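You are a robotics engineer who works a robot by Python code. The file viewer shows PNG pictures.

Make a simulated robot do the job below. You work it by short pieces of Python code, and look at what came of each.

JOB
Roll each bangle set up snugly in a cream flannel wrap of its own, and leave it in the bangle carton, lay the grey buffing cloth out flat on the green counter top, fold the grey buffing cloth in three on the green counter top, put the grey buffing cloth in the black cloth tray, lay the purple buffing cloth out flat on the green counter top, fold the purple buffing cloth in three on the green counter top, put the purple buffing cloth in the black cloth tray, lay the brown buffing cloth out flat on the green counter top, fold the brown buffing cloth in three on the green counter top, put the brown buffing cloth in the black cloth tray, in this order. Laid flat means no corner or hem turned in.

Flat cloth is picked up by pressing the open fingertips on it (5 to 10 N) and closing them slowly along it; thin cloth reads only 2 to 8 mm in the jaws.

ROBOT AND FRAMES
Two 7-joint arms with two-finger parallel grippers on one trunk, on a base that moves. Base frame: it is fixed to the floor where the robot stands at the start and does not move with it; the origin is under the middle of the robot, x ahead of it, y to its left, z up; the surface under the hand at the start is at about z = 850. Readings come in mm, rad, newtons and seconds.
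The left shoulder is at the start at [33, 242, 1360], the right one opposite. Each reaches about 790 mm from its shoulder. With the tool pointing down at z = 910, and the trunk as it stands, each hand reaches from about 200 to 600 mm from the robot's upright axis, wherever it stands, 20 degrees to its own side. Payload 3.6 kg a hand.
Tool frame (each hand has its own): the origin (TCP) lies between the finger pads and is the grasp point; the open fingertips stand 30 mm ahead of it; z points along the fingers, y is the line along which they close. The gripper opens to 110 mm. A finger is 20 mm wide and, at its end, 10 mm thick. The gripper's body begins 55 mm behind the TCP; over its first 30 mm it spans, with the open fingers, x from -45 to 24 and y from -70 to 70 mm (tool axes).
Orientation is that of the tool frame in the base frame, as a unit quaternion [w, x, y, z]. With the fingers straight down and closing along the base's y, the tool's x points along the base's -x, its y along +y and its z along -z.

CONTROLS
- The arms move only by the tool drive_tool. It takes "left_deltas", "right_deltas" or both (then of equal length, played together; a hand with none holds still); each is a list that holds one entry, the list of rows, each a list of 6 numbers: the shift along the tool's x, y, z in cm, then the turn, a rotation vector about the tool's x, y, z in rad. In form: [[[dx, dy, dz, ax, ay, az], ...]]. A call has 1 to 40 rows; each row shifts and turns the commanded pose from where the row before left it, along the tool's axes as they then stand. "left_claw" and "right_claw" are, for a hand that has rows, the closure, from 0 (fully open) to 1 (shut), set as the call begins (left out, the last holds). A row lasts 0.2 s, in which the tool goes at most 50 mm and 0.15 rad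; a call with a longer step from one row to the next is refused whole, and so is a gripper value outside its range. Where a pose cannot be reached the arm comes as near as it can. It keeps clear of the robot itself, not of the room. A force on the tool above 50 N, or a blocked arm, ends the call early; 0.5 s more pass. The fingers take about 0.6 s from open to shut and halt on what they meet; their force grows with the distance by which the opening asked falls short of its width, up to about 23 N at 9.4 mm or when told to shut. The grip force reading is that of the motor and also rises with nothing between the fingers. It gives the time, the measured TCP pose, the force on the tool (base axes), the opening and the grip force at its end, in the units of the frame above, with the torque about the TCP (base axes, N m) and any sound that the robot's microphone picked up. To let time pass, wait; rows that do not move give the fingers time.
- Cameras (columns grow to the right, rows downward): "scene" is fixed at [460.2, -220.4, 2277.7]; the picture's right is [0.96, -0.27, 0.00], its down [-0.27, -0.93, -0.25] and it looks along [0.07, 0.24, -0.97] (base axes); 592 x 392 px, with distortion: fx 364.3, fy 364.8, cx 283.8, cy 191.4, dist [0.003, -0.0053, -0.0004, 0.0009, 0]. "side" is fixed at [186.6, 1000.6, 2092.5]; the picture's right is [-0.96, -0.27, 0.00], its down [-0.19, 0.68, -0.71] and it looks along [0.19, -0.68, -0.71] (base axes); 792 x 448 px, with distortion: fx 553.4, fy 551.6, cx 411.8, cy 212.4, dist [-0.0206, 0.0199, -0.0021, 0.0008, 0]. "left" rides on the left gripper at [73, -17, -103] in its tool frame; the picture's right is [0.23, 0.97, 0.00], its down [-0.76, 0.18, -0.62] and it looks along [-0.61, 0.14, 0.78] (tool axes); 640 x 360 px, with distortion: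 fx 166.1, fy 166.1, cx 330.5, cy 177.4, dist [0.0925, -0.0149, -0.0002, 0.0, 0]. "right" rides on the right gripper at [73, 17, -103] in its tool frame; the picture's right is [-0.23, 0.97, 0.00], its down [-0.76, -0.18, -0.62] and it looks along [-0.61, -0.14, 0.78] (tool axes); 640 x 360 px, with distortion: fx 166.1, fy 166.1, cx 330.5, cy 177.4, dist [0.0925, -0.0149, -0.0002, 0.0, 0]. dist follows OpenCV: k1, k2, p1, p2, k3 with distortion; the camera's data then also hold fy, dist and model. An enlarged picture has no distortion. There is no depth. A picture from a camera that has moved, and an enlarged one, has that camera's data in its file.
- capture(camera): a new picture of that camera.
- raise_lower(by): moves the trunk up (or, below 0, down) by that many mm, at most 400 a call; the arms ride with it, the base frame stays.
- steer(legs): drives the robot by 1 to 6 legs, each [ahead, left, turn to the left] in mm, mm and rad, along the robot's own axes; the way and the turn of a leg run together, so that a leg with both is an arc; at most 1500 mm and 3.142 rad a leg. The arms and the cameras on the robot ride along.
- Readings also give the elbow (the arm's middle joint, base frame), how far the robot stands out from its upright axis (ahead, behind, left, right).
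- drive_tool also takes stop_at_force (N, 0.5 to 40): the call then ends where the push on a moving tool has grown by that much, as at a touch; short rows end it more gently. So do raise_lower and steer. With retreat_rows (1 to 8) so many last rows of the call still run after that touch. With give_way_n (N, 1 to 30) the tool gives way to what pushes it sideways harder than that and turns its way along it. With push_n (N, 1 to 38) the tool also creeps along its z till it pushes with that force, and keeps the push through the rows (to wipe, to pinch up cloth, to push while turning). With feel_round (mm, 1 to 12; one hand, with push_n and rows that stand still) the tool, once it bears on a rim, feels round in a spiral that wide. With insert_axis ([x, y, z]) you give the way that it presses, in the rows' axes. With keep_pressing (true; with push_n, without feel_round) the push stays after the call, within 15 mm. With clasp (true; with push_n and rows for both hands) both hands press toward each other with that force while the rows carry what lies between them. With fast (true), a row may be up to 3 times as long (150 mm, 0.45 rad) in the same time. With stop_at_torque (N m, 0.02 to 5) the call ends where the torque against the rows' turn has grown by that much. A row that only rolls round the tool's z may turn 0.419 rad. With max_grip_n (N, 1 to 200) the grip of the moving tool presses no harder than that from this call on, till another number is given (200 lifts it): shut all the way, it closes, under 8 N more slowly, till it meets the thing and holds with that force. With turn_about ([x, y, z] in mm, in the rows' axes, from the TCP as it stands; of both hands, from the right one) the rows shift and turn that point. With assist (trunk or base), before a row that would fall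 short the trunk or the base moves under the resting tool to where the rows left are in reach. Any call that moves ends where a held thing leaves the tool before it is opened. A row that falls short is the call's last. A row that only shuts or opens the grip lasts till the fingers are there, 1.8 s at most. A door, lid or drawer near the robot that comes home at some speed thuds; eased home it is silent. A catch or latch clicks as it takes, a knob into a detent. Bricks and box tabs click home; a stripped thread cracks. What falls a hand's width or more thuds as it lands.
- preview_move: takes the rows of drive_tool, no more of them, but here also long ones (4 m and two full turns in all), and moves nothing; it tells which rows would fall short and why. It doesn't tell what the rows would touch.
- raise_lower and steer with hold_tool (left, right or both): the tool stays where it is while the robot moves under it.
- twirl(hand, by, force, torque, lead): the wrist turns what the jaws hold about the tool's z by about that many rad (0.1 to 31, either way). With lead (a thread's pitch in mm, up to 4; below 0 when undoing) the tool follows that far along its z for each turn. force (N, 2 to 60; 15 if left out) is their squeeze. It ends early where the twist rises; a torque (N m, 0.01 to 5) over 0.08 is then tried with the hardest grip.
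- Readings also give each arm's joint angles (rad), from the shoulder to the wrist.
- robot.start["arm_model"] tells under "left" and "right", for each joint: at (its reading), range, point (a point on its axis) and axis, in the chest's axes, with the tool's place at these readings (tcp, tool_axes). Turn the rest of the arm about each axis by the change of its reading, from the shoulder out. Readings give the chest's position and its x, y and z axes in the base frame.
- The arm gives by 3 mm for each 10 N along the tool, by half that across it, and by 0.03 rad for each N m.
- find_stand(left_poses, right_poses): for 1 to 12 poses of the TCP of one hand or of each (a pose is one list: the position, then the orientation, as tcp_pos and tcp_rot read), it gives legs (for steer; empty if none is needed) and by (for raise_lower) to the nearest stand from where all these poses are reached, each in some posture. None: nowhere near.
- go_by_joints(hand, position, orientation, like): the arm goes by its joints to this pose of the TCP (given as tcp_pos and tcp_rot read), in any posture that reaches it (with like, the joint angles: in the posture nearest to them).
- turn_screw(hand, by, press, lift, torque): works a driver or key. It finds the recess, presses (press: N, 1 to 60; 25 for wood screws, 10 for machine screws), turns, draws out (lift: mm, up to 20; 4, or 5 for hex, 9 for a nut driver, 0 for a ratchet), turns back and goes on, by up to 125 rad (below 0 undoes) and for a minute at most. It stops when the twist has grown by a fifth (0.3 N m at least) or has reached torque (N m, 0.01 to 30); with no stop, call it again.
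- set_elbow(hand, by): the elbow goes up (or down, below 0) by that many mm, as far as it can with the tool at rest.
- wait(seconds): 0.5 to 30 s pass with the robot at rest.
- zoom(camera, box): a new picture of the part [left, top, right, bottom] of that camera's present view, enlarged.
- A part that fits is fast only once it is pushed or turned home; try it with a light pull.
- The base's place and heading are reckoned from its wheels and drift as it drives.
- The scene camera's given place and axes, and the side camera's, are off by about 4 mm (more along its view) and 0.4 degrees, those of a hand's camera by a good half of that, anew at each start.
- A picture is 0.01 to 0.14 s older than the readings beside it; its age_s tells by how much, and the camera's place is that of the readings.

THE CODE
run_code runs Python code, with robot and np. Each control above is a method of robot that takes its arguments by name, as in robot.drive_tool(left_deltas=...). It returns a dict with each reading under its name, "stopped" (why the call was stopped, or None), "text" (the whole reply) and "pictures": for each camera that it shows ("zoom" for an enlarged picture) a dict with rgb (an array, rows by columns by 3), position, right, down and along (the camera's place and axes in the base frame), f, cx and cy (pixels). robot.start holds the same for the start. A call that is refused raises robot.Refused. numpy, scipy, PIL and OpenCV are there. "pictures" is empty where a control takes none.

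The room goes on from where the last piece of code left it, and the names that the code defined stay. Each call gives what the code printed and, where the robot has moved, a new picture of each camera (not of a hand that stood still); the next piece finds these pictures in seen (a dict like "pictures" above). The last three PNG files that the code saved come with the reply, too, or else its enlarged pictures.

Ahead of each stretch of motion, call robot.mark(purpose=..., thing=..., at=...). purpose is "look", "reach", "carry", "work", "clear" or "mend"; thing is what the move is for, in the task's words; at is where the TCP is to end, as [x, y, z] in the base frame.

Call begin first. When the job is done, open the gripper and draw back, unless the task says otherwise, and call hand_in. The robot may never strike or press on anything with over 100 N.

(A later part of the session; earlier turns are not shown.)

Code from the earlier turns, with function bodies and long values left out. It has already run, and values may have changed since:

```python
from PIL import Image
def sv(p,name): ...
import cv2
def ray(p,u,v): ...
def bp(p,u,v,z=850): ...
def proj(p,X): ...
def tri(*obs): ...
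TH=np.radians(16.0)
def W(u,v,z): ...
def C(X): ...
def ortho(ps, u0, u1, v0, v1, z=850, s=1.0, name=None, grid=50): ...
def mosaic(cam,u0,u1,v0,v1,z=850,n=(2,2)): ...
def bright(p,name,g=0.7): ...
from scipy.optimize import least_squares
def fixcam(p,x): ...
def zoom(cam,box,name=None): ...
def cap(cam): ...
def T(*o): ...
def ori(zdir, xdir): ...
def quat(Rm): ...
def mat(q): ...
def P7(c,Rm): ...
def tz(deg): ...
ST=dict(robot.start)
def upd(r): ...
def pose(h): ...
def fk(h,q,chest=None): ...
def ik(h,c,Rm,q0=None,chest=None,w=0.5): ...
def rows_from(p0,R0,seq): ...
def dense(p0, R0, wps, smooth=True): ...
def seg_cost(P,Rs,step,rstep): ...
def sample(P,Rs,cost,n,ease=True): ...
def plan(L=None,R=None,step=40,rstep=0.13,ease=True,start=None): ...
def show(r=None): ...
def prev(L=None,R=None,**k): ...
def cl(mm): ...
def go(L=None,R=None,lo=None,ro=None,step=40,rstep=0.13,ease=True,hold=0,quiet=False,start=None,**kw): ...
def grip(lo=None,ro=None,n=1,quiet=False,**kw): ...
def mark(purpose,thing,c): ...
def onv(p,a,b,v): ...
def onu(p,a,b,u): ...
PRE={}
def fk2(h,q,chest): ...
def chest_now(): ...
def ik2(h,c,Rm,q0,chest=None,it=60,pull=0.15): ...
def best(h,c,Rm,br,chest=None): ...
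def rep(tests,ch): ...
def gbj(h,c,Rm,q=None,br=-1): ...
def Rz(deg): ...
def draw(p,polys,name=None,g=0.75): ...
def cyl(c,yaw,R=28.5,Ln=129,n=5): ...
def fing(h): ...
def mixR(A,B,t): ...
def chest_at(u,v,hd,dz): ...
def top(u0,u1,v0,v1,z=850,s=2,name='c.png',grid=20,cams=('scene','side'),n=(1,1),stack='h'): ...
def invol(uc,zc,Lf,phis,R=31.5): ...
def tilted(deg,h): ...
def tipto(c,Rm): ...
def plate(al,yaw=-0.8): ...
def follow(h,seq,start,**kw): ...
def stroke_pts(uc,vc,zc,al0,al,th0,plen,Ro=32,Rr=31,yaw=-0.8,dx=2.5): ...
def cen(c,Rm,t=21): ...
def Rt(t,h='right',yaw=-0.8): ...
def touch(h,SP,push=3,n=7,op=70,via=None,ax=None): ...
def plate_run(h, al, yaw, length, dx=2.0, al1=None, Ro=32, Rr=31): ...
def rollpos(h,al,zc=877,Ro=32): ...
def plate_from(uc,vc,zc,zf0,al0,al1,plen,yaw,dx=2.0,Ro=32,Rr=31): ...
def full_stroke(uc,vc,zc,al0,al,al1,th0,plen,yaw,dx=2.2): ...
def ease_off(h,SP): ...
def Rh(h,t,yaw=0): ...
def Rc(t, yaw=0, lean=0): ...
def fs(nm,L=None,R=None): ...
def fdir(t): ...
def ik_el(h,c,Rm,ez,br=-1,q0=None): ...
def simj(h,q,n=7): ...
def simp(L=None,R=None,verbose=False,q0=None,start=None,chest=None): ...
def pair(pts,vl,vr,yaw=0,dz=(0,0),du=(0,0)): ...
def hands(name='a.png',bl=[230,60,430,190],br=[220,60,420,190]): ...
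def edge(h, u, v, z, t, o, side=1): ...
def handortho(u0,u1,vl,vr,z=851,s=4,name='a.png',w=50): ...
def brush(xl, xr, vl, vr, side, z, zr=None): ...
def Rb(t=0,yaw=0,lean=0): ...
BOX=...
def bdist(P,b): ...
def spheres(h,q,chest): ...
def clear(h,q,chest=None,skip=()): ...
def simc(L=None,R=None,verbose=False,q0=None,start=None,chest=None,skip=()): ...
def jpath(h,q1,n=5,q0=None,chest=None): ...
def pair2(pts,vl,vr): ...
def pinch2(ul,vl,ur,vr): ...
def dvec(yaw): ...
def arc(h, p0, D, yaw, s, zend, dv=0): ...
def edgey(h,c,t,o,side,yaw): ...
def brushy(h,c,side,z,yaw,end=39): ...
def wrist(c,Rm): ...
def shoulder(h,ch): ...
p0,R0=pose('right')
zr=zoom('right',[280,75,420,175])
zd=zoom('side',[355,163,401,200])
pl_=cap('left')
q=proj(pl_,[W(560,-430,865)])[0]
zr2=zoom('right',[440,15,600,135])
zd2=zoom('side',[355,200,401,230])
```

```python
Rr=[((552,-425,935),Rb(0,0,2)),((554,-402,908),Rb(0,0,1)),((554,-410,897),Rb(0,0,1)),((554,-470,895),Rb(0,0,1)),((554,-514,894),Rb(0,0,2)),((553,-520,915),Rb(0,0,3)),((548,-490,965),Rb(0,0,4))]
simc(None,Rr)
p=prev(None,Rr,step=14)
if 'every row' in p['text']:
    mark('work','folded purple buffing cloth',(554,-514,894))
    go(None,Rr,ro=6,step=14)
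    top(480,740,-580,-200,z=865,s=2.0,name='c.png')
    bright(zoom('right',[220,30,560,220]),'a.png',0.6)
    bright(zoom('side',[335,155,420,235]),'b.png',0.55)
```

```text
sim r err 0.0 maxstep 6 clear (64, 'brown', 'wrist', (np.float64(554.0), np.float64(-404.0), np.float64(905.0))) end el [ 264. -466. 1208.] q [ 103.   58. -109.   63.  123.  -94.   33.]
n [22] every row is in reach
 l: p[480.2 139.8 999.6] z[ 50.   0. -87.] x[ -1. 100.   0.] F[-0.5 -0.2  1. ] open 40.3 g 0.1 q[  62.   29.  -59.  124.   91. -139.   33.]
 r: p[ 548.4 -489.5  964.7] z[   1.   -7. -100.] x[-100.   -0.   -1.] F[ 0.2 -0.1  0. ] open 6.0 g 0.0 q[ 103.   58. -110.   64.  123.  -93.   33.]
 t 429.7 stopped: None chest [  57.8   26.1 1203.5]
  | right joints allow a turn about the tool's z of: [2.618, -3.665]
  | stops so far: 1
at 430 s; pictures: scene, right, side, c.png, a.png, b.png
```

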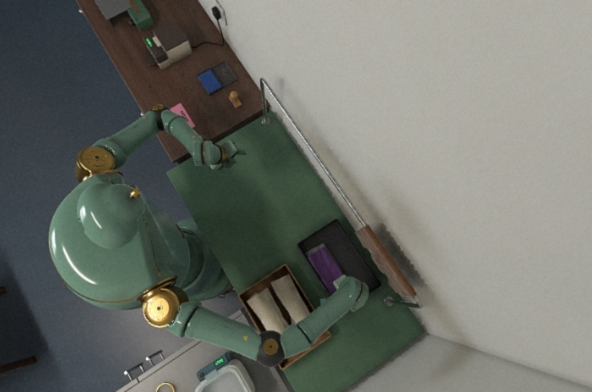

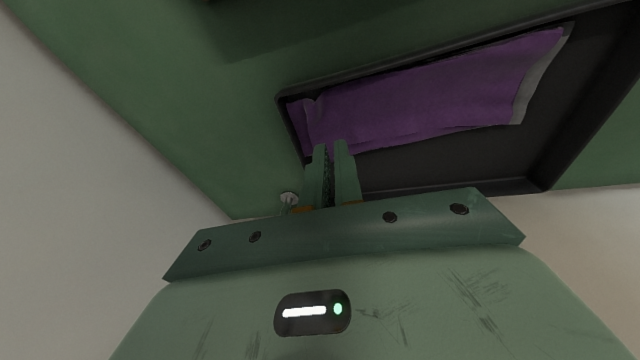

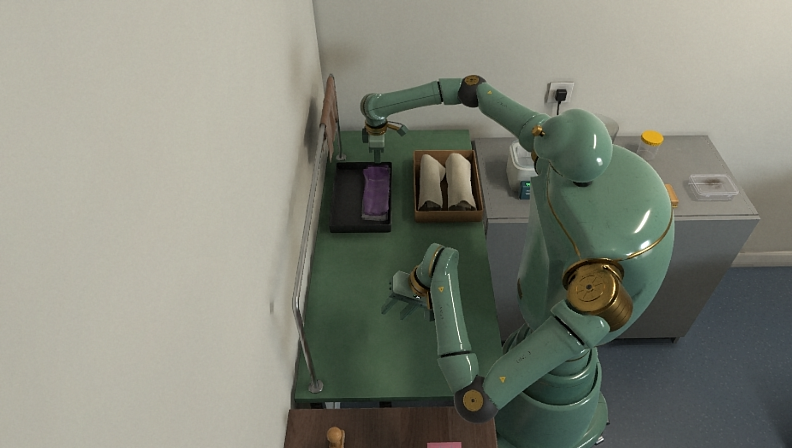

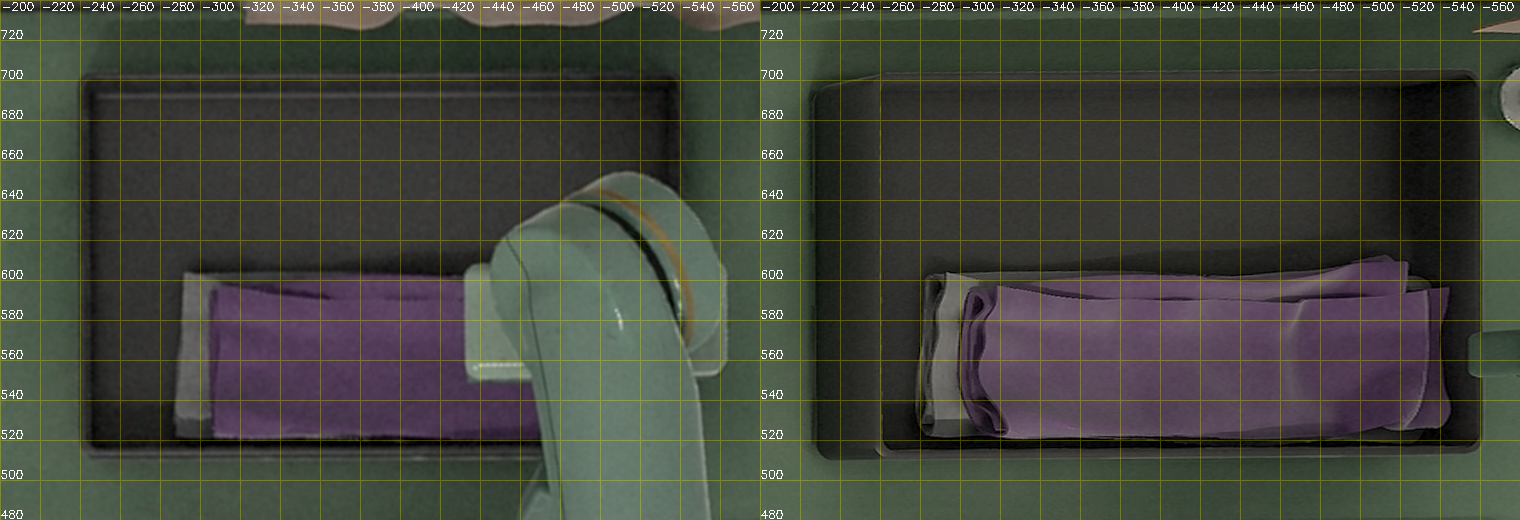

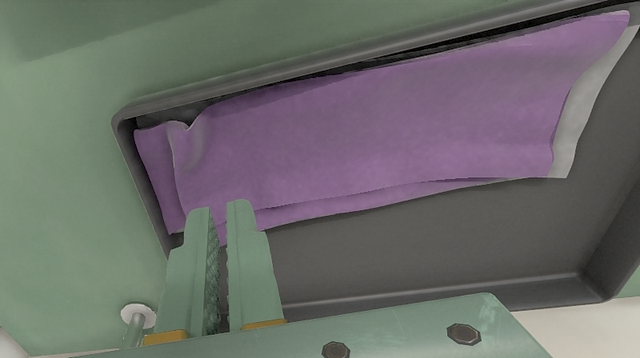

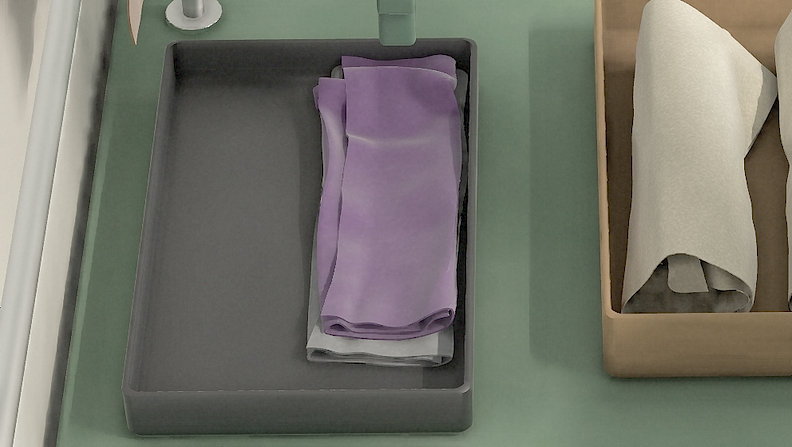

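```python
BOX['stack']=((516,-535,850),(610,-280,885));BOX['post']=((677,-612,850),(693,-596,1197));BOX['rwall']=((-400,-900,0),(900,-765,2500))
def ikc(h,c,Rm,ez,ch,q0):
    rg=PRE[h][7];X=W(*c)
    def f(q):
        p,Rt_,pts,_=fk2(h,q,ch);return np.r_[p-X,300*cv2.Rodrigues(Rm@Rt_.T)[0].ravel(),0.02*(pts[3][2]-ez)]
    s=least_squares(f,np.clip(q0,rg[:,0]+.06,rg[:,1]-.06),bounds=(rg[:,0]+.05,rg[:,1]-.05));return s.x,np.linalg.norm(s.fun[:6])
q0L=np.radians([83,-6,-117,59,-14,-92,70]);q0R=np.radians([92,37,-123,89,-3,-110,77])
for (bu,bv,hd,dz) in((40,15,-22,-160),(35,18,-22,-200),(25,22,-22,-240)):
    ch=chest_at(bu,bv,hd,dz);print('stand',bu,bv,hd,dz)
    for h,g,q0,yaws in(('left',(684,-341,1075),q0L,(-25,-35)),('right',(690,-560,1076),q0R,(-20,))):
        for yaw in yaws:
            for t in(112,117):
                Rm=Rh(h,t,yaw);gp=np.array(g,float);pre=gp-40*dvec(yaw)-[0,0,22];o=''
                for c in(pre,gp):
                    w=tipto(c,Rm);q,e=ikc(h,w[0],w[1],1130,ch,q0);o+=f' | e{e:.0f} {np.round(q*57.3).astype(int)} {clear(h,q,ch,("brown",))}'
                print(' ',h[0],yaw,t,o)
```

```text
stand 40 15 -22 -160
  l -25 112  | e0 [  87  -17 -130   48   12  -96   72] (41, 'carton', 'wrist') | e0 [  81  -20 -117   29   -8  -77   64] (60, 'tray', 'wrist')
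  l -25 117  | e0 [  83  -20 -134   39    9  -96   76] (28, 'carton', 'wrist') | e8 [ 72 -20 -90  24 -43 -72  62] (46, 'tray', 'wrist')
  l -35 112  | e0 [  88   -9 -127   57   -2  -90   74] (50, 'tray', 'wrist') | e0 [  87  -13 -124   42   -9  -76   72] (61, 'tray', 'wrist')
  l -35 117  | e0 [  87  -13 -135   50    2  -94   83] (31, 'tray', 'wrist') | e0 [  85  -20 -141   30    0  -79   83] (43, 'tray', 'wrist')
  r -20 112  | e0 [  87   29 -121   56  -32  -72   88] (12, 'rolls', 'wrist') | e0 [  89   20 -129   39  -30  -64   96] (54, 'rolls', 'wrist')
  r -20 117  | e0 [  87   24 -130   48  -25  -80   99] (6, 'rolls', 'wrist') | e0 [  85   12 -144   24  -19  -69  108] (42, 'stack', 'wrist')
stand 35 18 -22 -200
  l -25 112  | e0 [  97  -16 -133   57   22  -99   74] (41, 'carton', 'wrist') | e0 [  96  -20 -135   42   18  -85   69] (60, 'tray', 'wrist')
  l -25 117  | e0 [  96  -20 -140   50   24 -101   80] (28, 'carton', 'wrist') | e0 [  88  -20 -124   33   -1  -82   67] (42, 'tray', 'wrist')
  l -35 112  | e0 [  97   -8 -129   65    5  -92   74] (50, 'tray', 'wrist') | e0 [  97  -12 -128   51    1  -80   72] (61, 'tray', 'wrist')
  l -35 117  | e0 [  97  -12 -137   59   10  -97   83] (31, 'tray', 'wrist') | e0 [  97  -18 -143   44   10  -84   83] (43, 'tray', 'wrist')
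  r -20 112  | e0 [  97   32 -126   64  -26  -72   86] (12, 'rolls', 'wrist') | e0 [  98   24 -130   49  -26  -64   91] (54, 'rolls', 'wrist')
  r -20 117  | e0 [  97   27 -136   58  -20  -82   96] (6, 'rolls', 'wrist') | e0 [  97   18 -144   41  -16  -73  103] (42, 'stack', 'wrist')
stand 25 22 -22 -240
  l -25 112  | e0 [ 104  -15 -130   62   24  -99   71] (41, 'carton', 'wrist') | e0 [ 106  -20 -138   48   26  -85   70] (60, 'tray', 'wrist')
  l -25 117  | e0 [ 105  -20 -141   56   30 -102   80] (28, 'carton', 'wrist') | e0 [ 100  -20 -134   41   16  -86   70] (42, 'tray', 'wrist')
  l -35 112  | e0 [ 106   -8 -131   70   12  -92   75] (50, 'tray', 'wrist') | e0 [ 105  -11 -130   56    7  -79   71] (61, 'tray', 'wrist')
  l -35 117  | e0 [ 105  -11 -136   65   13  -97   82] (31, 'tray', 'wrist') | e0 [ 106  -17 -143   50   14  -84   82] (43, 'tray', 'wrist')
  r -20 112  | e0 [ 107   32 -134   69  -20  -73   86] (12, 'rolls', 'wrist') | e0 [ 107   24 -138   54  -20  -64   91] (54, 'rolls', 'wrist')
  r -20 117  | e0 [ 106   27 -141   63  -15  -81   96] (6, 'rolls', 'wrist') | e0 [ 105   20 -144   47  -16  -71  100] (42, 'stack', 'wrist')
at 430 s; pictures: none, as the robot has not moved
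```

```python
chN=chest_now();ch2=chest_at(38,16,-22,-160)
print(C(chN[0]),C(chest_at(10.6,28,0,-160)[0]),C(ch2[0]))
wR1=tipto((615,-530,1035),Rh('right',78,-30));wL1=tipto((570,110,1060),Rh('left',80,-10))
R1=[((552,-492,1000),mixR(pose('right')[1],wR1[1],0.3)),wR1];L1=[((510,128,1040),mixR(pose('left')[1],wL1[1],0.5)),wL1]
res=simc(L1,R1)
q=res['right']
for a in np.linspace(0,1,11)[1:]:
    ch=chest_at(10.6+27.4*a,28-12*a,-22*a,-160);q,e,el=ik2('right',wR1[0],wR1[1],q,chest=ch,it=14,pull=0)
print('after turn R',np.round(q*57.3),e,el,clear('right',q,ch2))
pL,RLm,_,_=fk2('left',res['left'],ch2);print('after turn L',C(pL),clear('left',res['left'],ch2))
TB=112;YL,YR=-35,-22
preL=tipto((658,-322,1058),Rh('left',TB,YL));preR=tipto((662,-548,1062),Rh('right',TB,YR))
st={'left':(C(pL),RLm),'right':wR1}
L2=[((590,-220,1055),mixR(RLm,preL[1],0.55)),preL];R2=[((612,-528,1045),mixR(wR1[1],preR[1],0.5)),preR]
res2=simc(L2,R2,q0={'left':res['left'],'right':q},start=st,chest=ch2,verbose=True)
gL=tipto((686,-341,1075),Rh('left',TB,YL));gR=tipto((692,-560,1076),Rh('right',TB,YR))
res3=simc([gL],[gR],q0=res2,start={'left':preL,'right':preR},chest=ch2,skip=('brown',))
```

```text
[  57.8   26.1 1203.5] [  59.6   28.  1200. ] [  83.4   -2.4 1200. ]
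 sim l err 0.0 maxstep 8 clear (125, 'desk', 'upper', (np.float64(504.0), np.float64(131.0), np.float64(1031.0))) end el [ 297.  425. 1040.] q [ 59.  35. -70. 127.  13. -91.   9.]
 sim r err 0.0 maxstep 8 clear (72, 'brown', 'body', (np.float64(551.0), np.float64(-491.0), np.float64(985.0))) end el [ 179. -512. 1196.] q [ 102.   75. -118.  101.   12.  -63.   37.]
after turn R [ 100.   42. -115.   88.   16.  -61.   37.] 1.6077746776921858e-13 [ 173.9 -501.2 1193.5] (88, 'rolls', 'body')
after turn L [ 565.2  -97.1 1060.8] (131, 'counter', 'upper')
   l [ 570. -121. 1060.] [ 59.  32. -72. 122.   7. -88.  10.] 0 el [ 453.  260. 1031.] (126, 'counter', 'upper')
   l [ 575. -146. 1059.] [ 60.  28. -74. 117.   1. -85.  12.] 0 el [ 454.  240. 1028.] (123, 'counter', 'upper')
   l [ 580. -170. 1057.] [ 61.  24. -76. 111.  -6. -82.  14.] 0 el [ 454.  219. 1026.] (121, 'counter', 'upper')
   l [ 585. -194. 1056.] [ 62.  20. -77. 104. -12. -79.  17.] 0 el [ 453.  197. 1025.] (106, 'tray', 'body')
   l [ 590. -218. 1055.] [ 63.  16. -79.  97. -18. -76.  20.] 0 el [ 450.  174. 1025.] (96, 'tray', 'body')
   l [ 601. -240. 1053.] [ 64.  12. -80.  89. -25. -73.  25.] 0 el [ 448.  153. 1028.] (83, 'tray', 'body')
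   l [ 612. -262. 1051.] [ 65.   8. -81.  79. -32. -70.  32.] 0 el [ 444.  129. 1032.] (73, 'tray', 'body')
   l [ 624. -284. 1049.] [ 66.   3. -83.  68. -39. -68.  39.] 0 el [ 436.  101. 1038.] (63, 'stack', 'body')
   l [ 635. -306. 1047.] [ 68.  -4. -84.  54. -47. -66.  50.] 0 el [ 423.   68. 1046.] (51, 'tray', 'wrist')
 sim l err 0.0 maxstep 14 clear (51, 'tray', 'wrist', (np.float64(635.0), np.float64(-306.0), np.float64(1047.0))) end el [ 423.   68. 1046.] q [ 68.  -4. -84.  54. -47. -66.  50.]
   r [ 594. -518. 1042.] [  98.   41. -114.   86.   10.  -60.   40.] 0 el [ 175. -500. 1186.] (87, 'rolls', 'body')
   r [ 598. -520. 1043.] [  96.   41. -113.   84.    4.  -60.   44.] 0 el [ 177. -499. 1178.] (86, 'rolls', 'wrist')
   r [ 603. -523. 1043.] [  94.   40. -112.   82.   -2.  -60.   47.] 0 el [ 179. -497. 1171.] (76, 'rolls', 'wrist')
   r [ 607. -525. 1044.] [  92.   39. -112.   79.   -8.  -60.   51.] 0 el [ 182. -494. 1163.] (66, 'rolls', 'wrist')
   r [ 612. -528. 1045.] [  91.   38. -111.   76.  -14.  -60.   56.] 0 el [ 185. -490. 1155.] (56, 'rolls', 'wrist')
   r [ 618. -530. 1046.] [  89.   37. -111.   72.  -20.  -61.   62.] 0 el [ 191. -485. 1146.] (46, 'rolls', 'wrist')
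   r [ 624. -533. 1048.] [  87.   35. -110.   67.  -27.  -62.   68.] 0 el [ 198. -477. 1136.] (36, 'rolls', 'wrist')
   r [ 630. -535. 1049.] [  85.   32. -110.   60.  -33.  -64.   75.] 0 el [ 207. -467. 1126.] (29, 'rolls', 'wrist')
   r [ 636. -538. 1051.] [  83.   29. -109.   53.  -39.  -66.   82.] 0 el [ 218. -454. 1116.] (26, 'rolls', 'wrist')
 sim r err 0.0 maxstep 8 clear (26, 'rolls', 'wrist', (np.float64(636.0), np.float64(-538.0), np.float64(1051.0))) end el [ 218. -454. 1116.] q [  83.   29. -109.   53.  -39.  -66.   82.]
 sim l err 0.0 maxstep 8 clear (55, 'tray', 'wrist', (np.float64(649.0), np.float64(-316.0), np.float64(1055.0))) end el [ 415.   35. 1070.] q [ 72. -10. -85.  40. -49. -61.  56.]
 sim r err 0.0 maxstep 9 clear (42, 'rolls', 'wrist', (np.float64(651.0), np.float64(-544.0), np.float64(1058.0))) end el [ 247. -422. 1114.] q [  84.   21. -112.   36.  -43.  -59.   89.]
at 430 s; pictures: none, as the robot has not moved
```

```python
p=prev(L1,R1,step=30,rstep=0.12)
if 'every row' in p['text']:
    mark('reach','brown buffing cloth',gR[0])
    go(L1,R1,lo=44,ro=44,step=30,rstep=0.12)
    print(clear('right',np.array(ST['right_joint angles'])),C(ST['right_elbow']),ST['robot x, y, heading'])
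pv=robot.preview_move
x,y,hdg=ST['robot x, y, heading'];print(C([x,y,0]),np.degrees(hdg-TH))
```

```text
n [15, 15] every row is in reach
 l: p[ 540.3  114.8 1065.8] z[ 97. -17. -18.] x[18. 98.  0.] F[-0.8  0.2  1.1] open 44.3 g 0.1 q[ 58.  35. -69. 128.  14. -91.   9.]
 r: p[ 590.1 -515.8 1041. ] z[ 85. -49. -21.] x[-50. -87.   0.] F[ 0.2 -0.3 -0.5] open 43.9 g 0.1 q[ 102.   75. -117.  101.   12.  -63.   36.]
 t 433.2 stopped: None chest [  57.9   25.9 1203.4]
  | left joints allow a turn about the tool's z of: [4.363, -2.967]
  | right joints allow a turn about the tool's z of: [2.443, -3.84]
  | stops so far: 1
(89, 'rolls', 'body') [ 177.7 -511.8 1195.9] [2.5, 29.7, 0.276]
[10.6 27.9  0. ] -0.18636485438927786
at 433 s; pictures: scene, right, left, side
```

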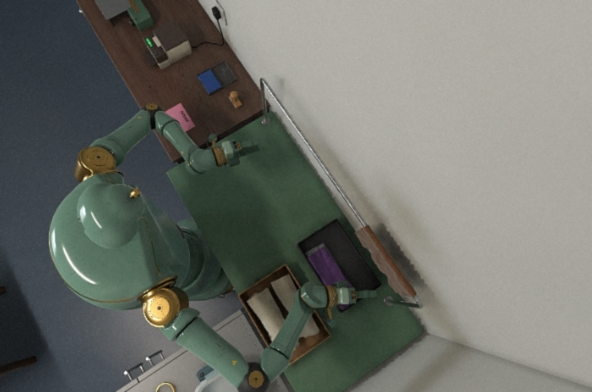

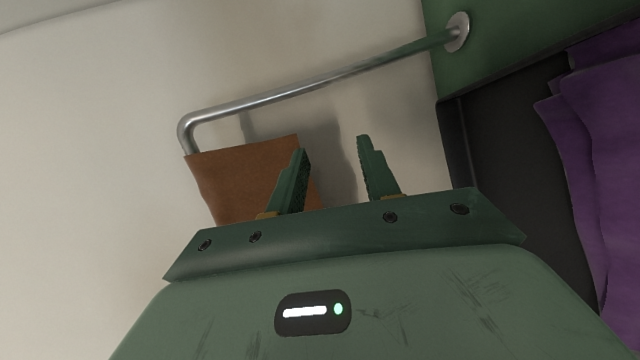

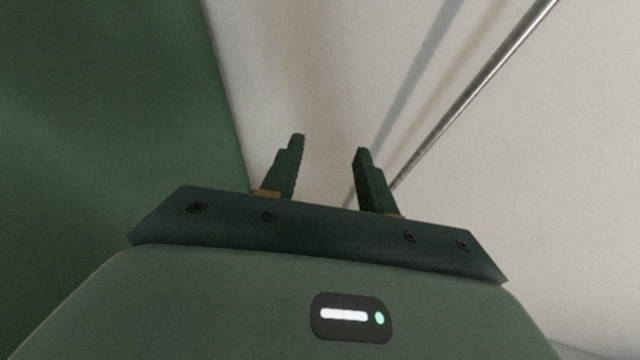

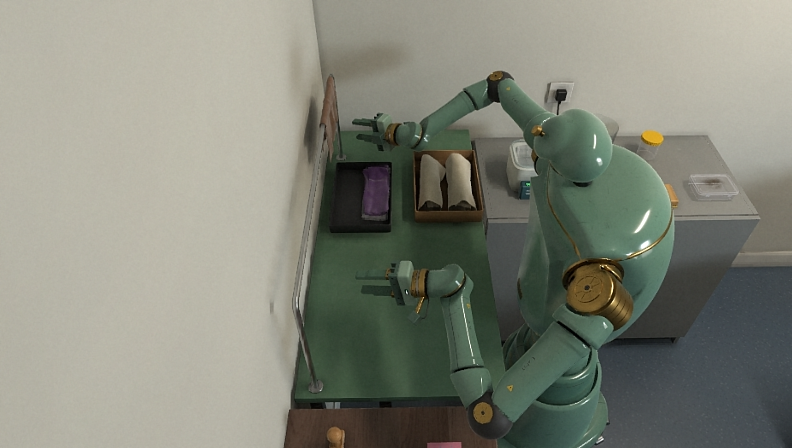

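```python
zrA=zoom('right',[170,90,350,200])
mark('reach','brown buffing cloth',gL[0])
r=upd(robot.steer(legs=[[29,-7,-0.381]],hold_tool='right'));show(r)
x,y,hdg=ST['robot x, y, heading'];print(C([x,y,0]),np.degrees(hdg-TH),C(ST['right_elbow']),C(ST['left_elbow']))
bright(zrA,'a.png',0.6);bright(zoom('side',[440,200,720,448]),'b.png')
```

```text
l: p[ 562.8 -101.5 1065.3] z[ 84. -52. -18.] x[53. 85.  0.] F[-0.3  0.3  0.7] open 44.3 g 0.0 q[ 58.  35. -69. 127.  14. -91.   9.]
 r: p[ 591.2 -515.2 1040.6] z[ 85. -49. -22.] x[-50. -87.   1.] F[ 0.2 -0.6 -0.6] open 43.9 g 0.1 q[  99.   41. -114.   87.   16.  -60.   36.]
 t 437.3 stopped: None chest [  81.5   -4.9 1203.6]
  | stops so far: 1
[35.4 13.2  0. ] -21.95876106936056 [ 174.7 -500.4 1195.1] [ 449.9  276.9 1038. ]
at 437 s; pictures: scene, left, side, a.png, b.png
```

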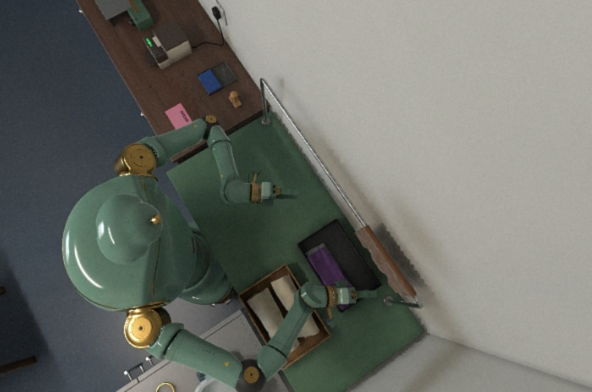

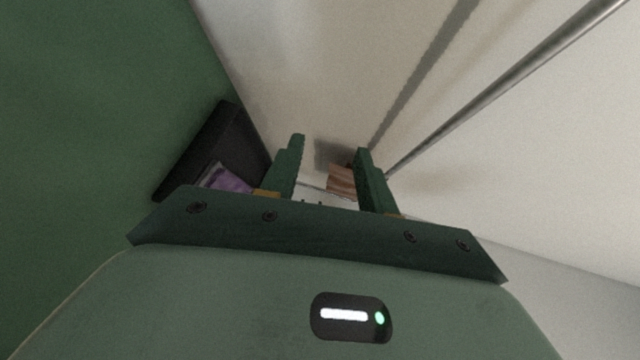

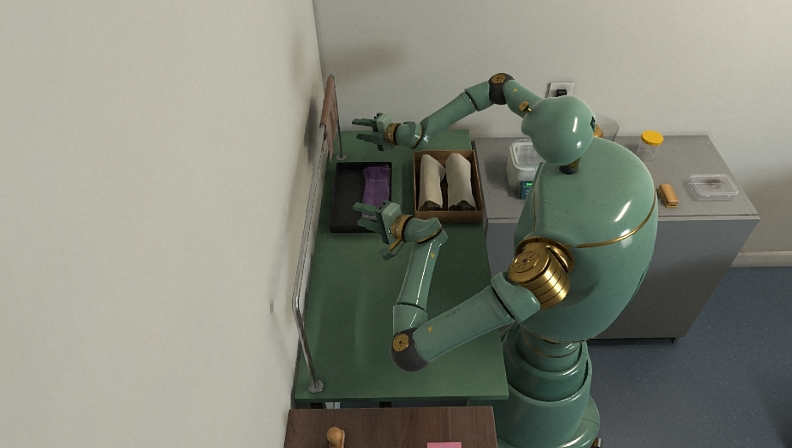

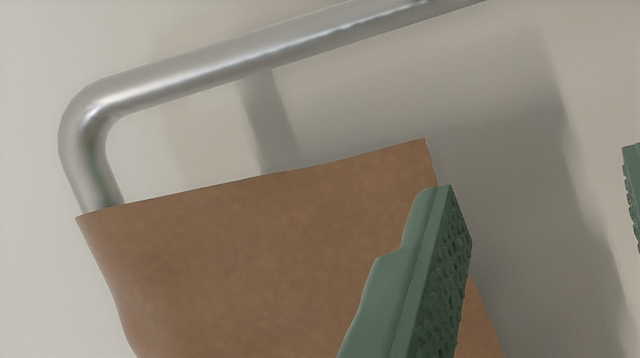

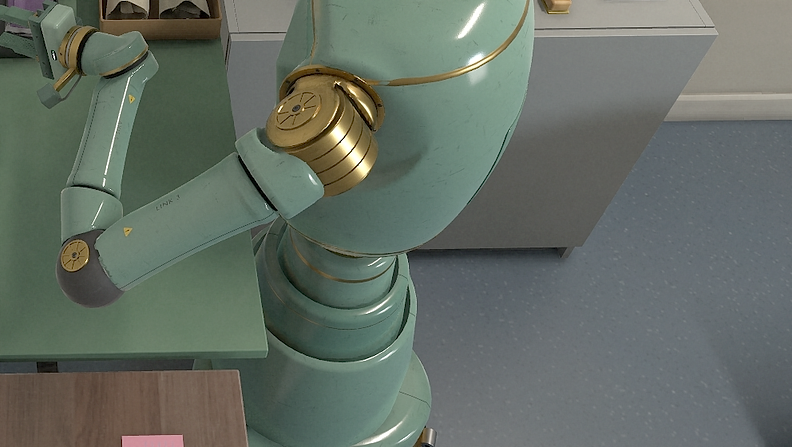

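```python
zrB=zoom('right',[170,90,350,200]);zlB=zoom('left',[305,135,385,205])
zs=zoom('scene',[335,215,435,320]);zd=zoom('side',[305,65,415,175])
Image.fromarray(draw(zs,fing('right'))).save('a.png');Image.fromarray(draw(zd,fing('right'))).save('b.png')
g=lambda p:np.clip(255*(p['rgb']/255.)**0.65,0,255).astype(np.uint8)
A,B=g(zlB),g(zrB);hh=min(A.shape[0],B.shape[0]);print(A.shape,B.shape);Image.fromarray(np.hstack([A[:hh],B[:hh]])).save('c.png')
```

```text
(358, 640, 3) (358, 640, 3)
at 437 s; pictures: a.png, b.png, c.png
```

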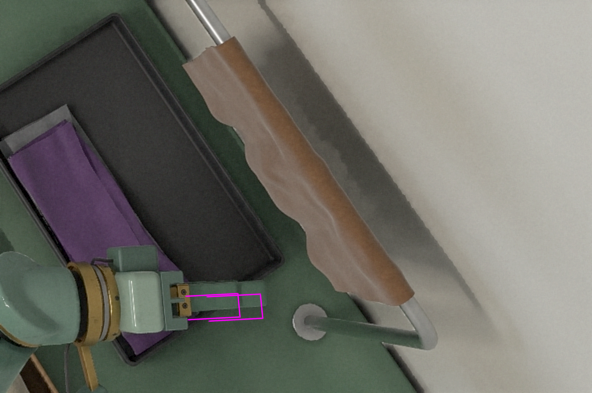

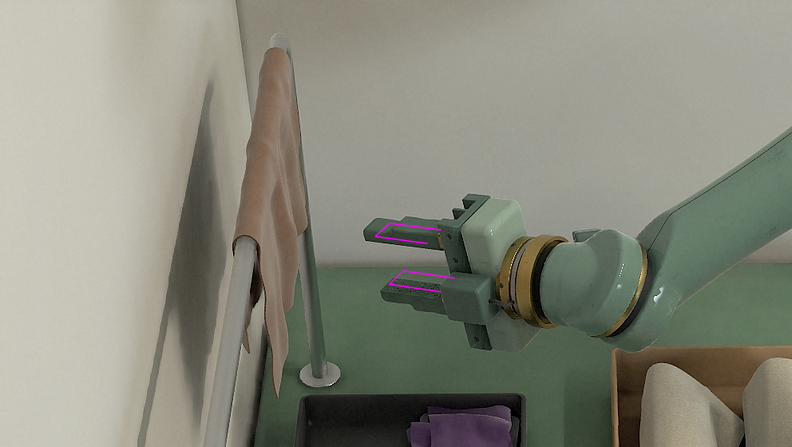

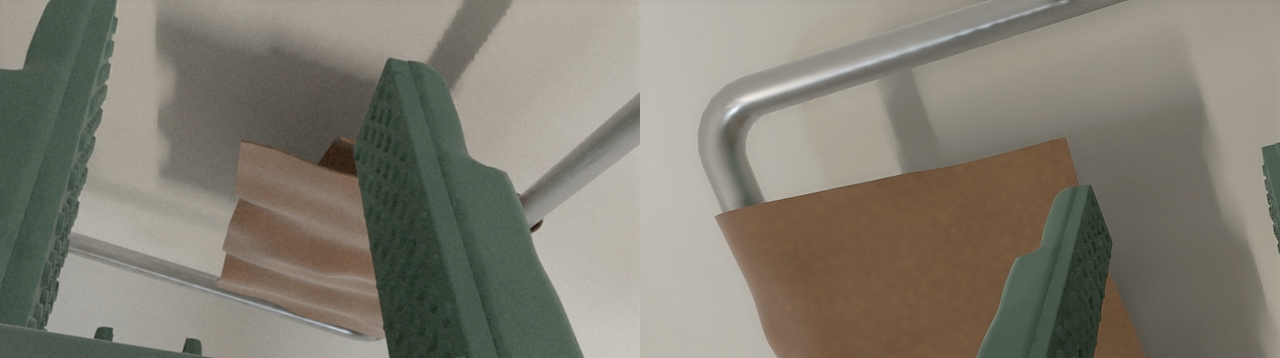

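```python
print('L true',T((zs,183,64),(zd,277,399)),'with hand',T((zlB,241,141),(zs,183,64)),T((zlB,241,141),(zd,277,399)))
print('L back',T((zlB,339,138),(zd,248,352)))
print('R true',T((zs,338,291),(zd,303,231)),T((zs,340,292),(zd,300,215)),'hand+scene',T((zrB,425,139),(zs,338,291)))
for u_ in(670,675,680,685,690): print(u_,onu(zrB,425,139,u_),onu(zlB,241,141,u_))
for z_ in(1050,1060,1070): print(z_,C(bp(zs,338,291,z_)),C(bp(zs,308,250,z_)))
# fingertip of the lower right finger: true against told
p_,Rm=pose('right');A=np.array([C(Rm[:,i]) for i in range(3)]).T
print([np.round(p_+A@np.array([x,s*22,30]),1) for s in(-1,1) for x in(-10,10)])
print('upper outer tip',T((zs,265,281),(zd,364,229)),T((zs,266,306),(zd,377,218)),[np.round(p_+A@np.array([x,-32,30]),1) for x in(-10,10)])
bright(zoom('scene',[380,280,415,305]),'a.png',0.6);bright(zoom('side',[322,100,356,135]),'b.png',0.6)
```

```text
L true (array([ 682.8, -324.8, 1057.4]), [0.3, 0.3]) with hand (array([ 680.2, -326.2, 1056.2]), [3.4, 3.4]) (array([ 681.1, -330.1, 1054.6]), [2.6, 2.6])
L back (array([ 697.2, -331.3, 1096.9]), [2.6, 2.6])
R true (array([ 688.4, -561.6, 1033.4]), [1.2, 1.2]) (array([ 687.3, -560.4, 1049.2]), [0.6, 0.6]) hand+scene (array([ 682. , -560.2, 1062.2]), [3.7, 3.7])
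670 [ 670.  -561.9 1061.8] [ 670.  -312.6 1056. ]
675 [ 675.  -562.7 1062.2] [ 675.  -323.  1055.6]
680 [ 680.  -563.6 1062.6] [ 680.  -333.5 1055.3]
685 [ 685.  -564.4 1063. ] [ 685.  -344.  1054.9]
690 [ 690.  -565.3 1063.4] [ 690.  -354.4 1054.6]
1050 [ 685.5 -558.7 1050. ] [ 683.9 -516.8 1050. ]
1060 [ 683.1 -556.8 1060. ] [ 681.5 -515.4 1060. ]
1070 [ 680.6 -555.  1070. ] [ 679.  -513.9 1070. ]
[array([ 625.7, -523.4, 1055.5]), array([ 615.8, -540.8, 1055.6]), array([ 617.4, -518.9, 1012.6]), array([ 607.4, -536.2, 1012.7])]
upper outer tip (array([ 632.8, -515.3, 1068.1]), [0.2, 0.2]) (array([ 623.1, -533. , 1065.5]), [0.9, 0.9]) [array([ 627.6, -524.5, 1065.3]), array([ 617.7, -541.8, 1065.4])]
at 437 s; pictures: a.png, b.png
```

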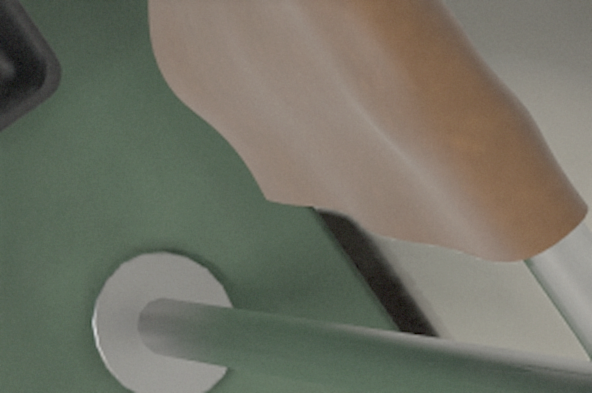

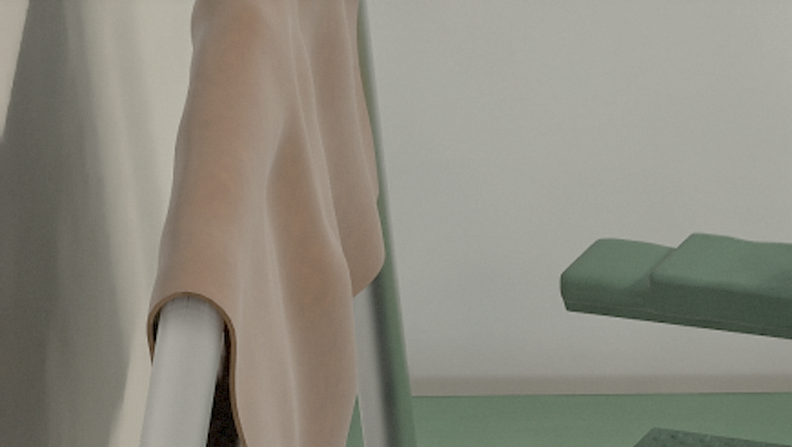

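```python
preL=tipto((657,-326,1058),Rh('left',TB,YL));preR=tipto((659,-543,1067),Rh('right',TB,YR))
L2=[((590,-220,1057),mixR(pose('left')[1],preL[1],0.55)),preL];R2=[((612,-525,1049),mixR(pose('right')[1],preR[1],0.5)),preR]
simc(L2,R2)
p=prev(L2,R2,step=25,rstep=0.1)
if 'every row' in p['text']:
    mark('reach','brown buffing cloth',(663,-330,1063))
    go(L2,R2,step=25,rstep=0.1)
    print(clear('left',np.array(ST['left_joint angles'])),clear('right',np.array(ST['right_joint angles'])))
    zl,zr=hands('a.png',[250,70,430,190],[230,70,410,190])
    zs=zoom('scene',[325,210,425,315]);zd=zoom('side',[305,95,415,205])
    Image.fromarray(draw(zs,fing('right')+fing('left'))).save('b.png');Image.fromarray(draw(zd,fing('right')+fing('left'))).save('c.png')
```

```text
sim l err 0.0 maxstep 14 clear (50, 'tray', 'wrist', (np.float64(634.0), np.float64(-310.0), np.float64(1047.0))) end el [ 419.   62. 1047.] q [ 67.  -4. -84.  53. -48. -66.  50.]
 sim r err 0.0 maxstep 7 clear (28, 'rolls', 'wrist', (np.float64(633.0), np.float64(-533.0), np.float64(1056.0))) end el [ 214. -458. 1120.] q [  83.   29. -109.   55.  -38.  -66.   80.]
n [10, 10] every row is in reach
 l: p[ 633.8 -310.2 1046.9] z[ 76. -53.  38.] x[57. 82.  0.] F[-0.4  0.5  0.5] open 44.3 g 0.1 q[ 67.  -4. -83.  53. -49. -65.  50.]
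 r: p[ 633.  -532.6 1055.5] z[ 86. -35.  37.] x[-38. -93.   0.] F[ 0.2 -0.3 -0.5] open 43.9 g 0.2 q[  83.   29. -109.   55.  -38.  -66.   79.]
 t 439.8 stopped: None chest [  81.6   -4.8 1203.6]
  | left joints allow a turn about the tool's z of: [4.363, -2.269]
  | right joints allow a turn about the tool's z of: [1.745, -4.712]
  | stops so far: 1
(51, 'tray', 'wrist') (28, 'rolls', 'wrist')
at 440 s; pictures: scene, right, left, side, a.png, b.png, c.png
```

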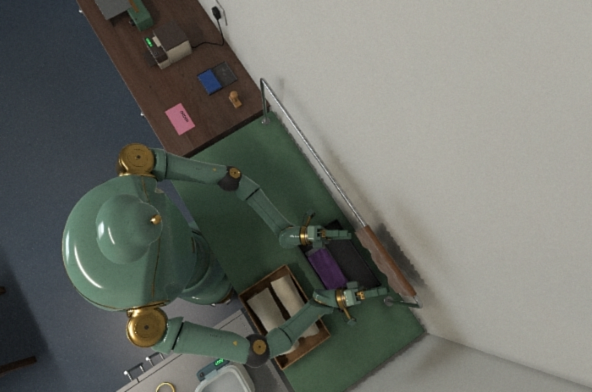

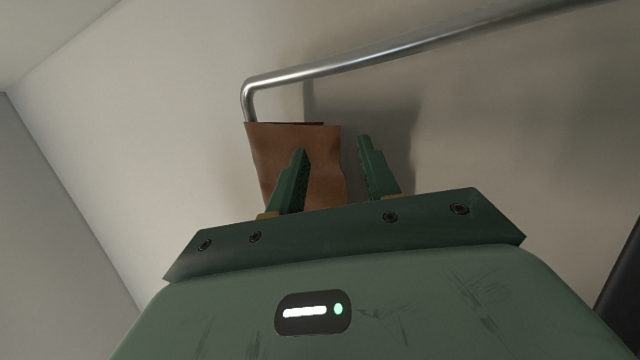

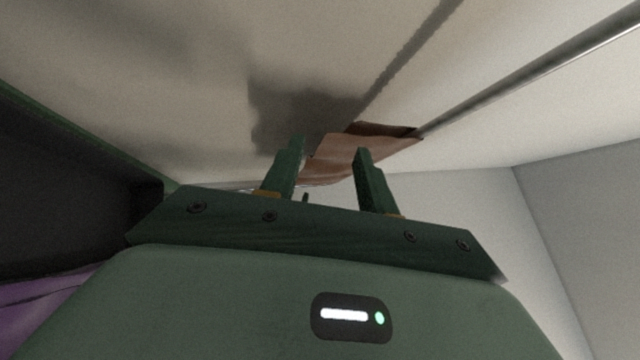

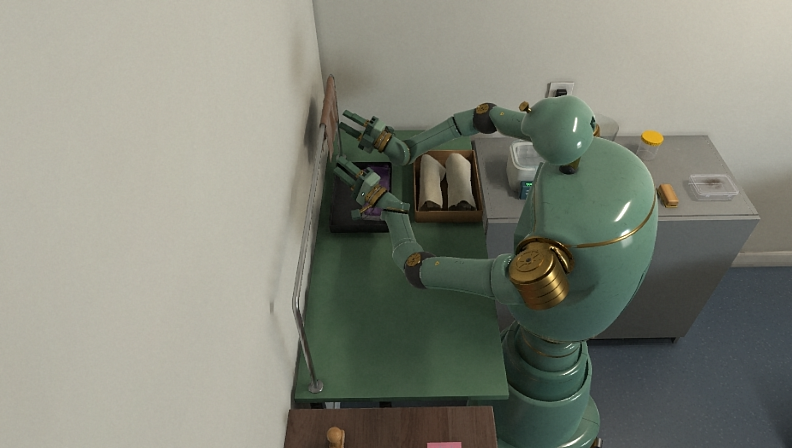

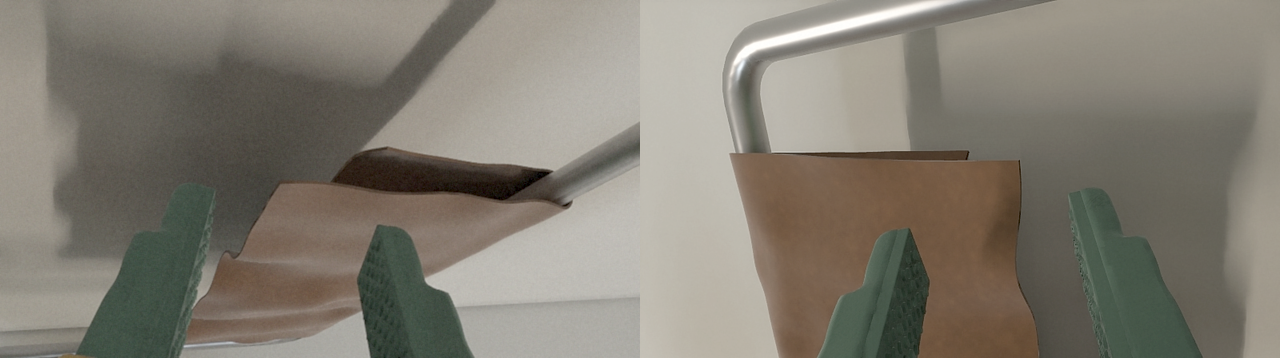

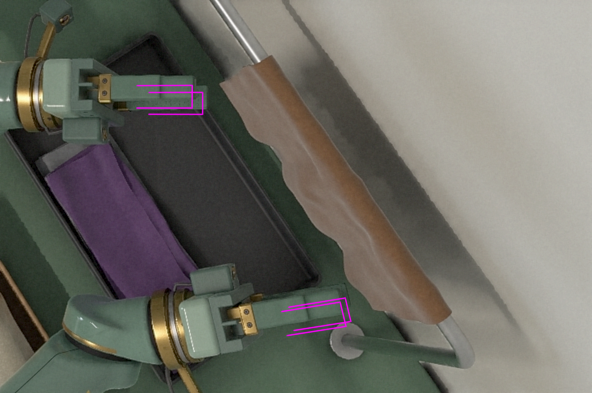

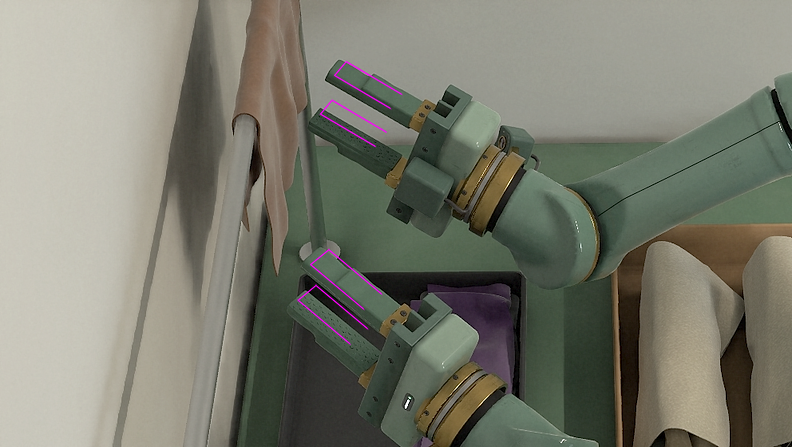

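```python
for u_ in(674,677,680): print(u_,onu(zl,277,183,u_),onu(zr,380,161,u_))
print('L',T((zl,277,183),(zlB,241,141)),'R',T((zr,380,161),(zrB,425,139)))
print('L hem 2',[onu(zl,262,213,u_) for u_ in(674,678,682)])
print('R back',onu(zr,329,152,690),onu(zr,329,152,697))
gL=tipto((684.5,-346,1075),Rh('left',TB,YL));gR=tipto((684.5,-553,1081),Rh('right',TB,YR))
mL=tipto((672,-338,1064),Rh('left',TB,YL));mR=tipto((672,-548,1071),Rh('right',TB,YR))
simc([mL,gL],[mR,gR],skip=('brown',));prev([mL,gL],[mR,gR],step=12);
```

```text
674 [ 674.  -325.4 1056.3] [ 674.  -563.5 1061.7]
677 [ 677.  -330.7 1059. ] [ 677.  -563.5 1062.9]
680 [ 680.  -336.1 1061.7] [ 680.  -563.4 1064.1]
L (array([ 674.4, -324.1, 1055.7]), [1.0, 1.0]) R (array([ 676.5, -563.2, 1062.5]), [0.3, 0.3])
L hem 2 [array([ 674. , -345.7, 1059.1]), array([ 678. , -354. , 1062.8]), array([ 682. , -362.3, 1066.6])]
R back [ 690.  -567.3 1087. ] [ 697.  -567.3 1090.6]
 sim l err 0.0 maxstep 9 clear (51, 'tray', 'wrist', (np.float64(649.0), np.float64(-322.0), np.float64(1053.0))) end el [ 409.   27. 1072.] q [ 72. -11. -84.  38. -52. -60.  57.]
 sim r err 0.0 maxstep 7 clear (39, 'rolls', 'wrist', (np.float64(646.0), np.float64(-537.0), np.float64(1060.0))) end el [ 237. -435. 1122.] q [  84.   23. -110.   43.  -40.  -61.   84.]
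n [5, 5] every row is in reach
at 440 s; pictures: scene, side
```

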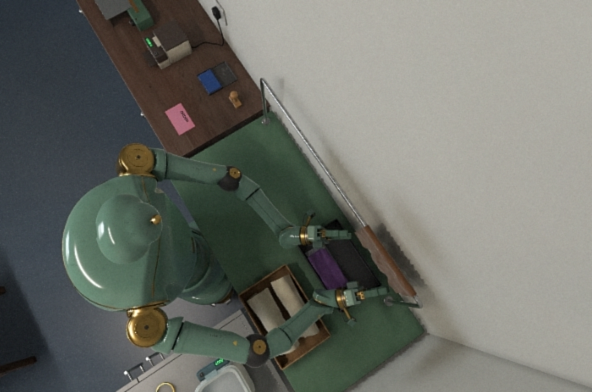

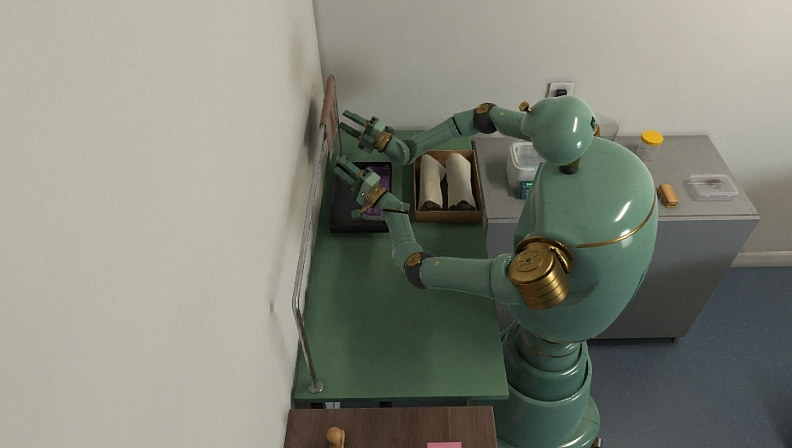

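```python
gL=tipto((682,-345,1076.5),Rh('left',TB,YL));gR=tipto((683.5,-552.5,1081.5),Rh('right',TB,YR))
mL=tipto((670,-336,1065),Rh('left',TB,YL));mR=tipto((671,-548,1072),Rh('right',TB,YR))
mark('reach','brown buffing cloth',gL[0])
go([mL,gL],[mR,gR],step=12)
zl2,zr2=hands('a.png',[270,80,410,180],[255,80,395,180])
zs=zoom('scene',[335,210,425,310],'b.png');zd=zoom('side',[310,100,380,180],'c.png')
```

```text
l: p[ 659.9 -329.  1064.9] z[ 76. -53.  38.] x[57. 82.  0.] F[-0.4  0.5  0.5] open 44.3 g 0.0 q[ 71. -10. -83.  40. -52. -60.  55.]
 r: p[ 658.2 -541.9 1070.1] z[ 86. -35.  38.] x[-38. -93.  -0.] F[ 0.2 -0.3 -0.4] open 43.9 g 0.1 q[  84.   24. -109.   44.  -41.  -61.   83.]
 t 441.2 stopped: None chest [  81.7   -4.9 1203.6]
  | left joints allow a turn about the tool's z of: [4.363, -2.094]
  | right joints allow a turn about the tool's z of: [1.571, -4.712]
  | stops so far: 1
at 441 s; pictures: scene, right, left, side, a.png, b.png, c.png
```

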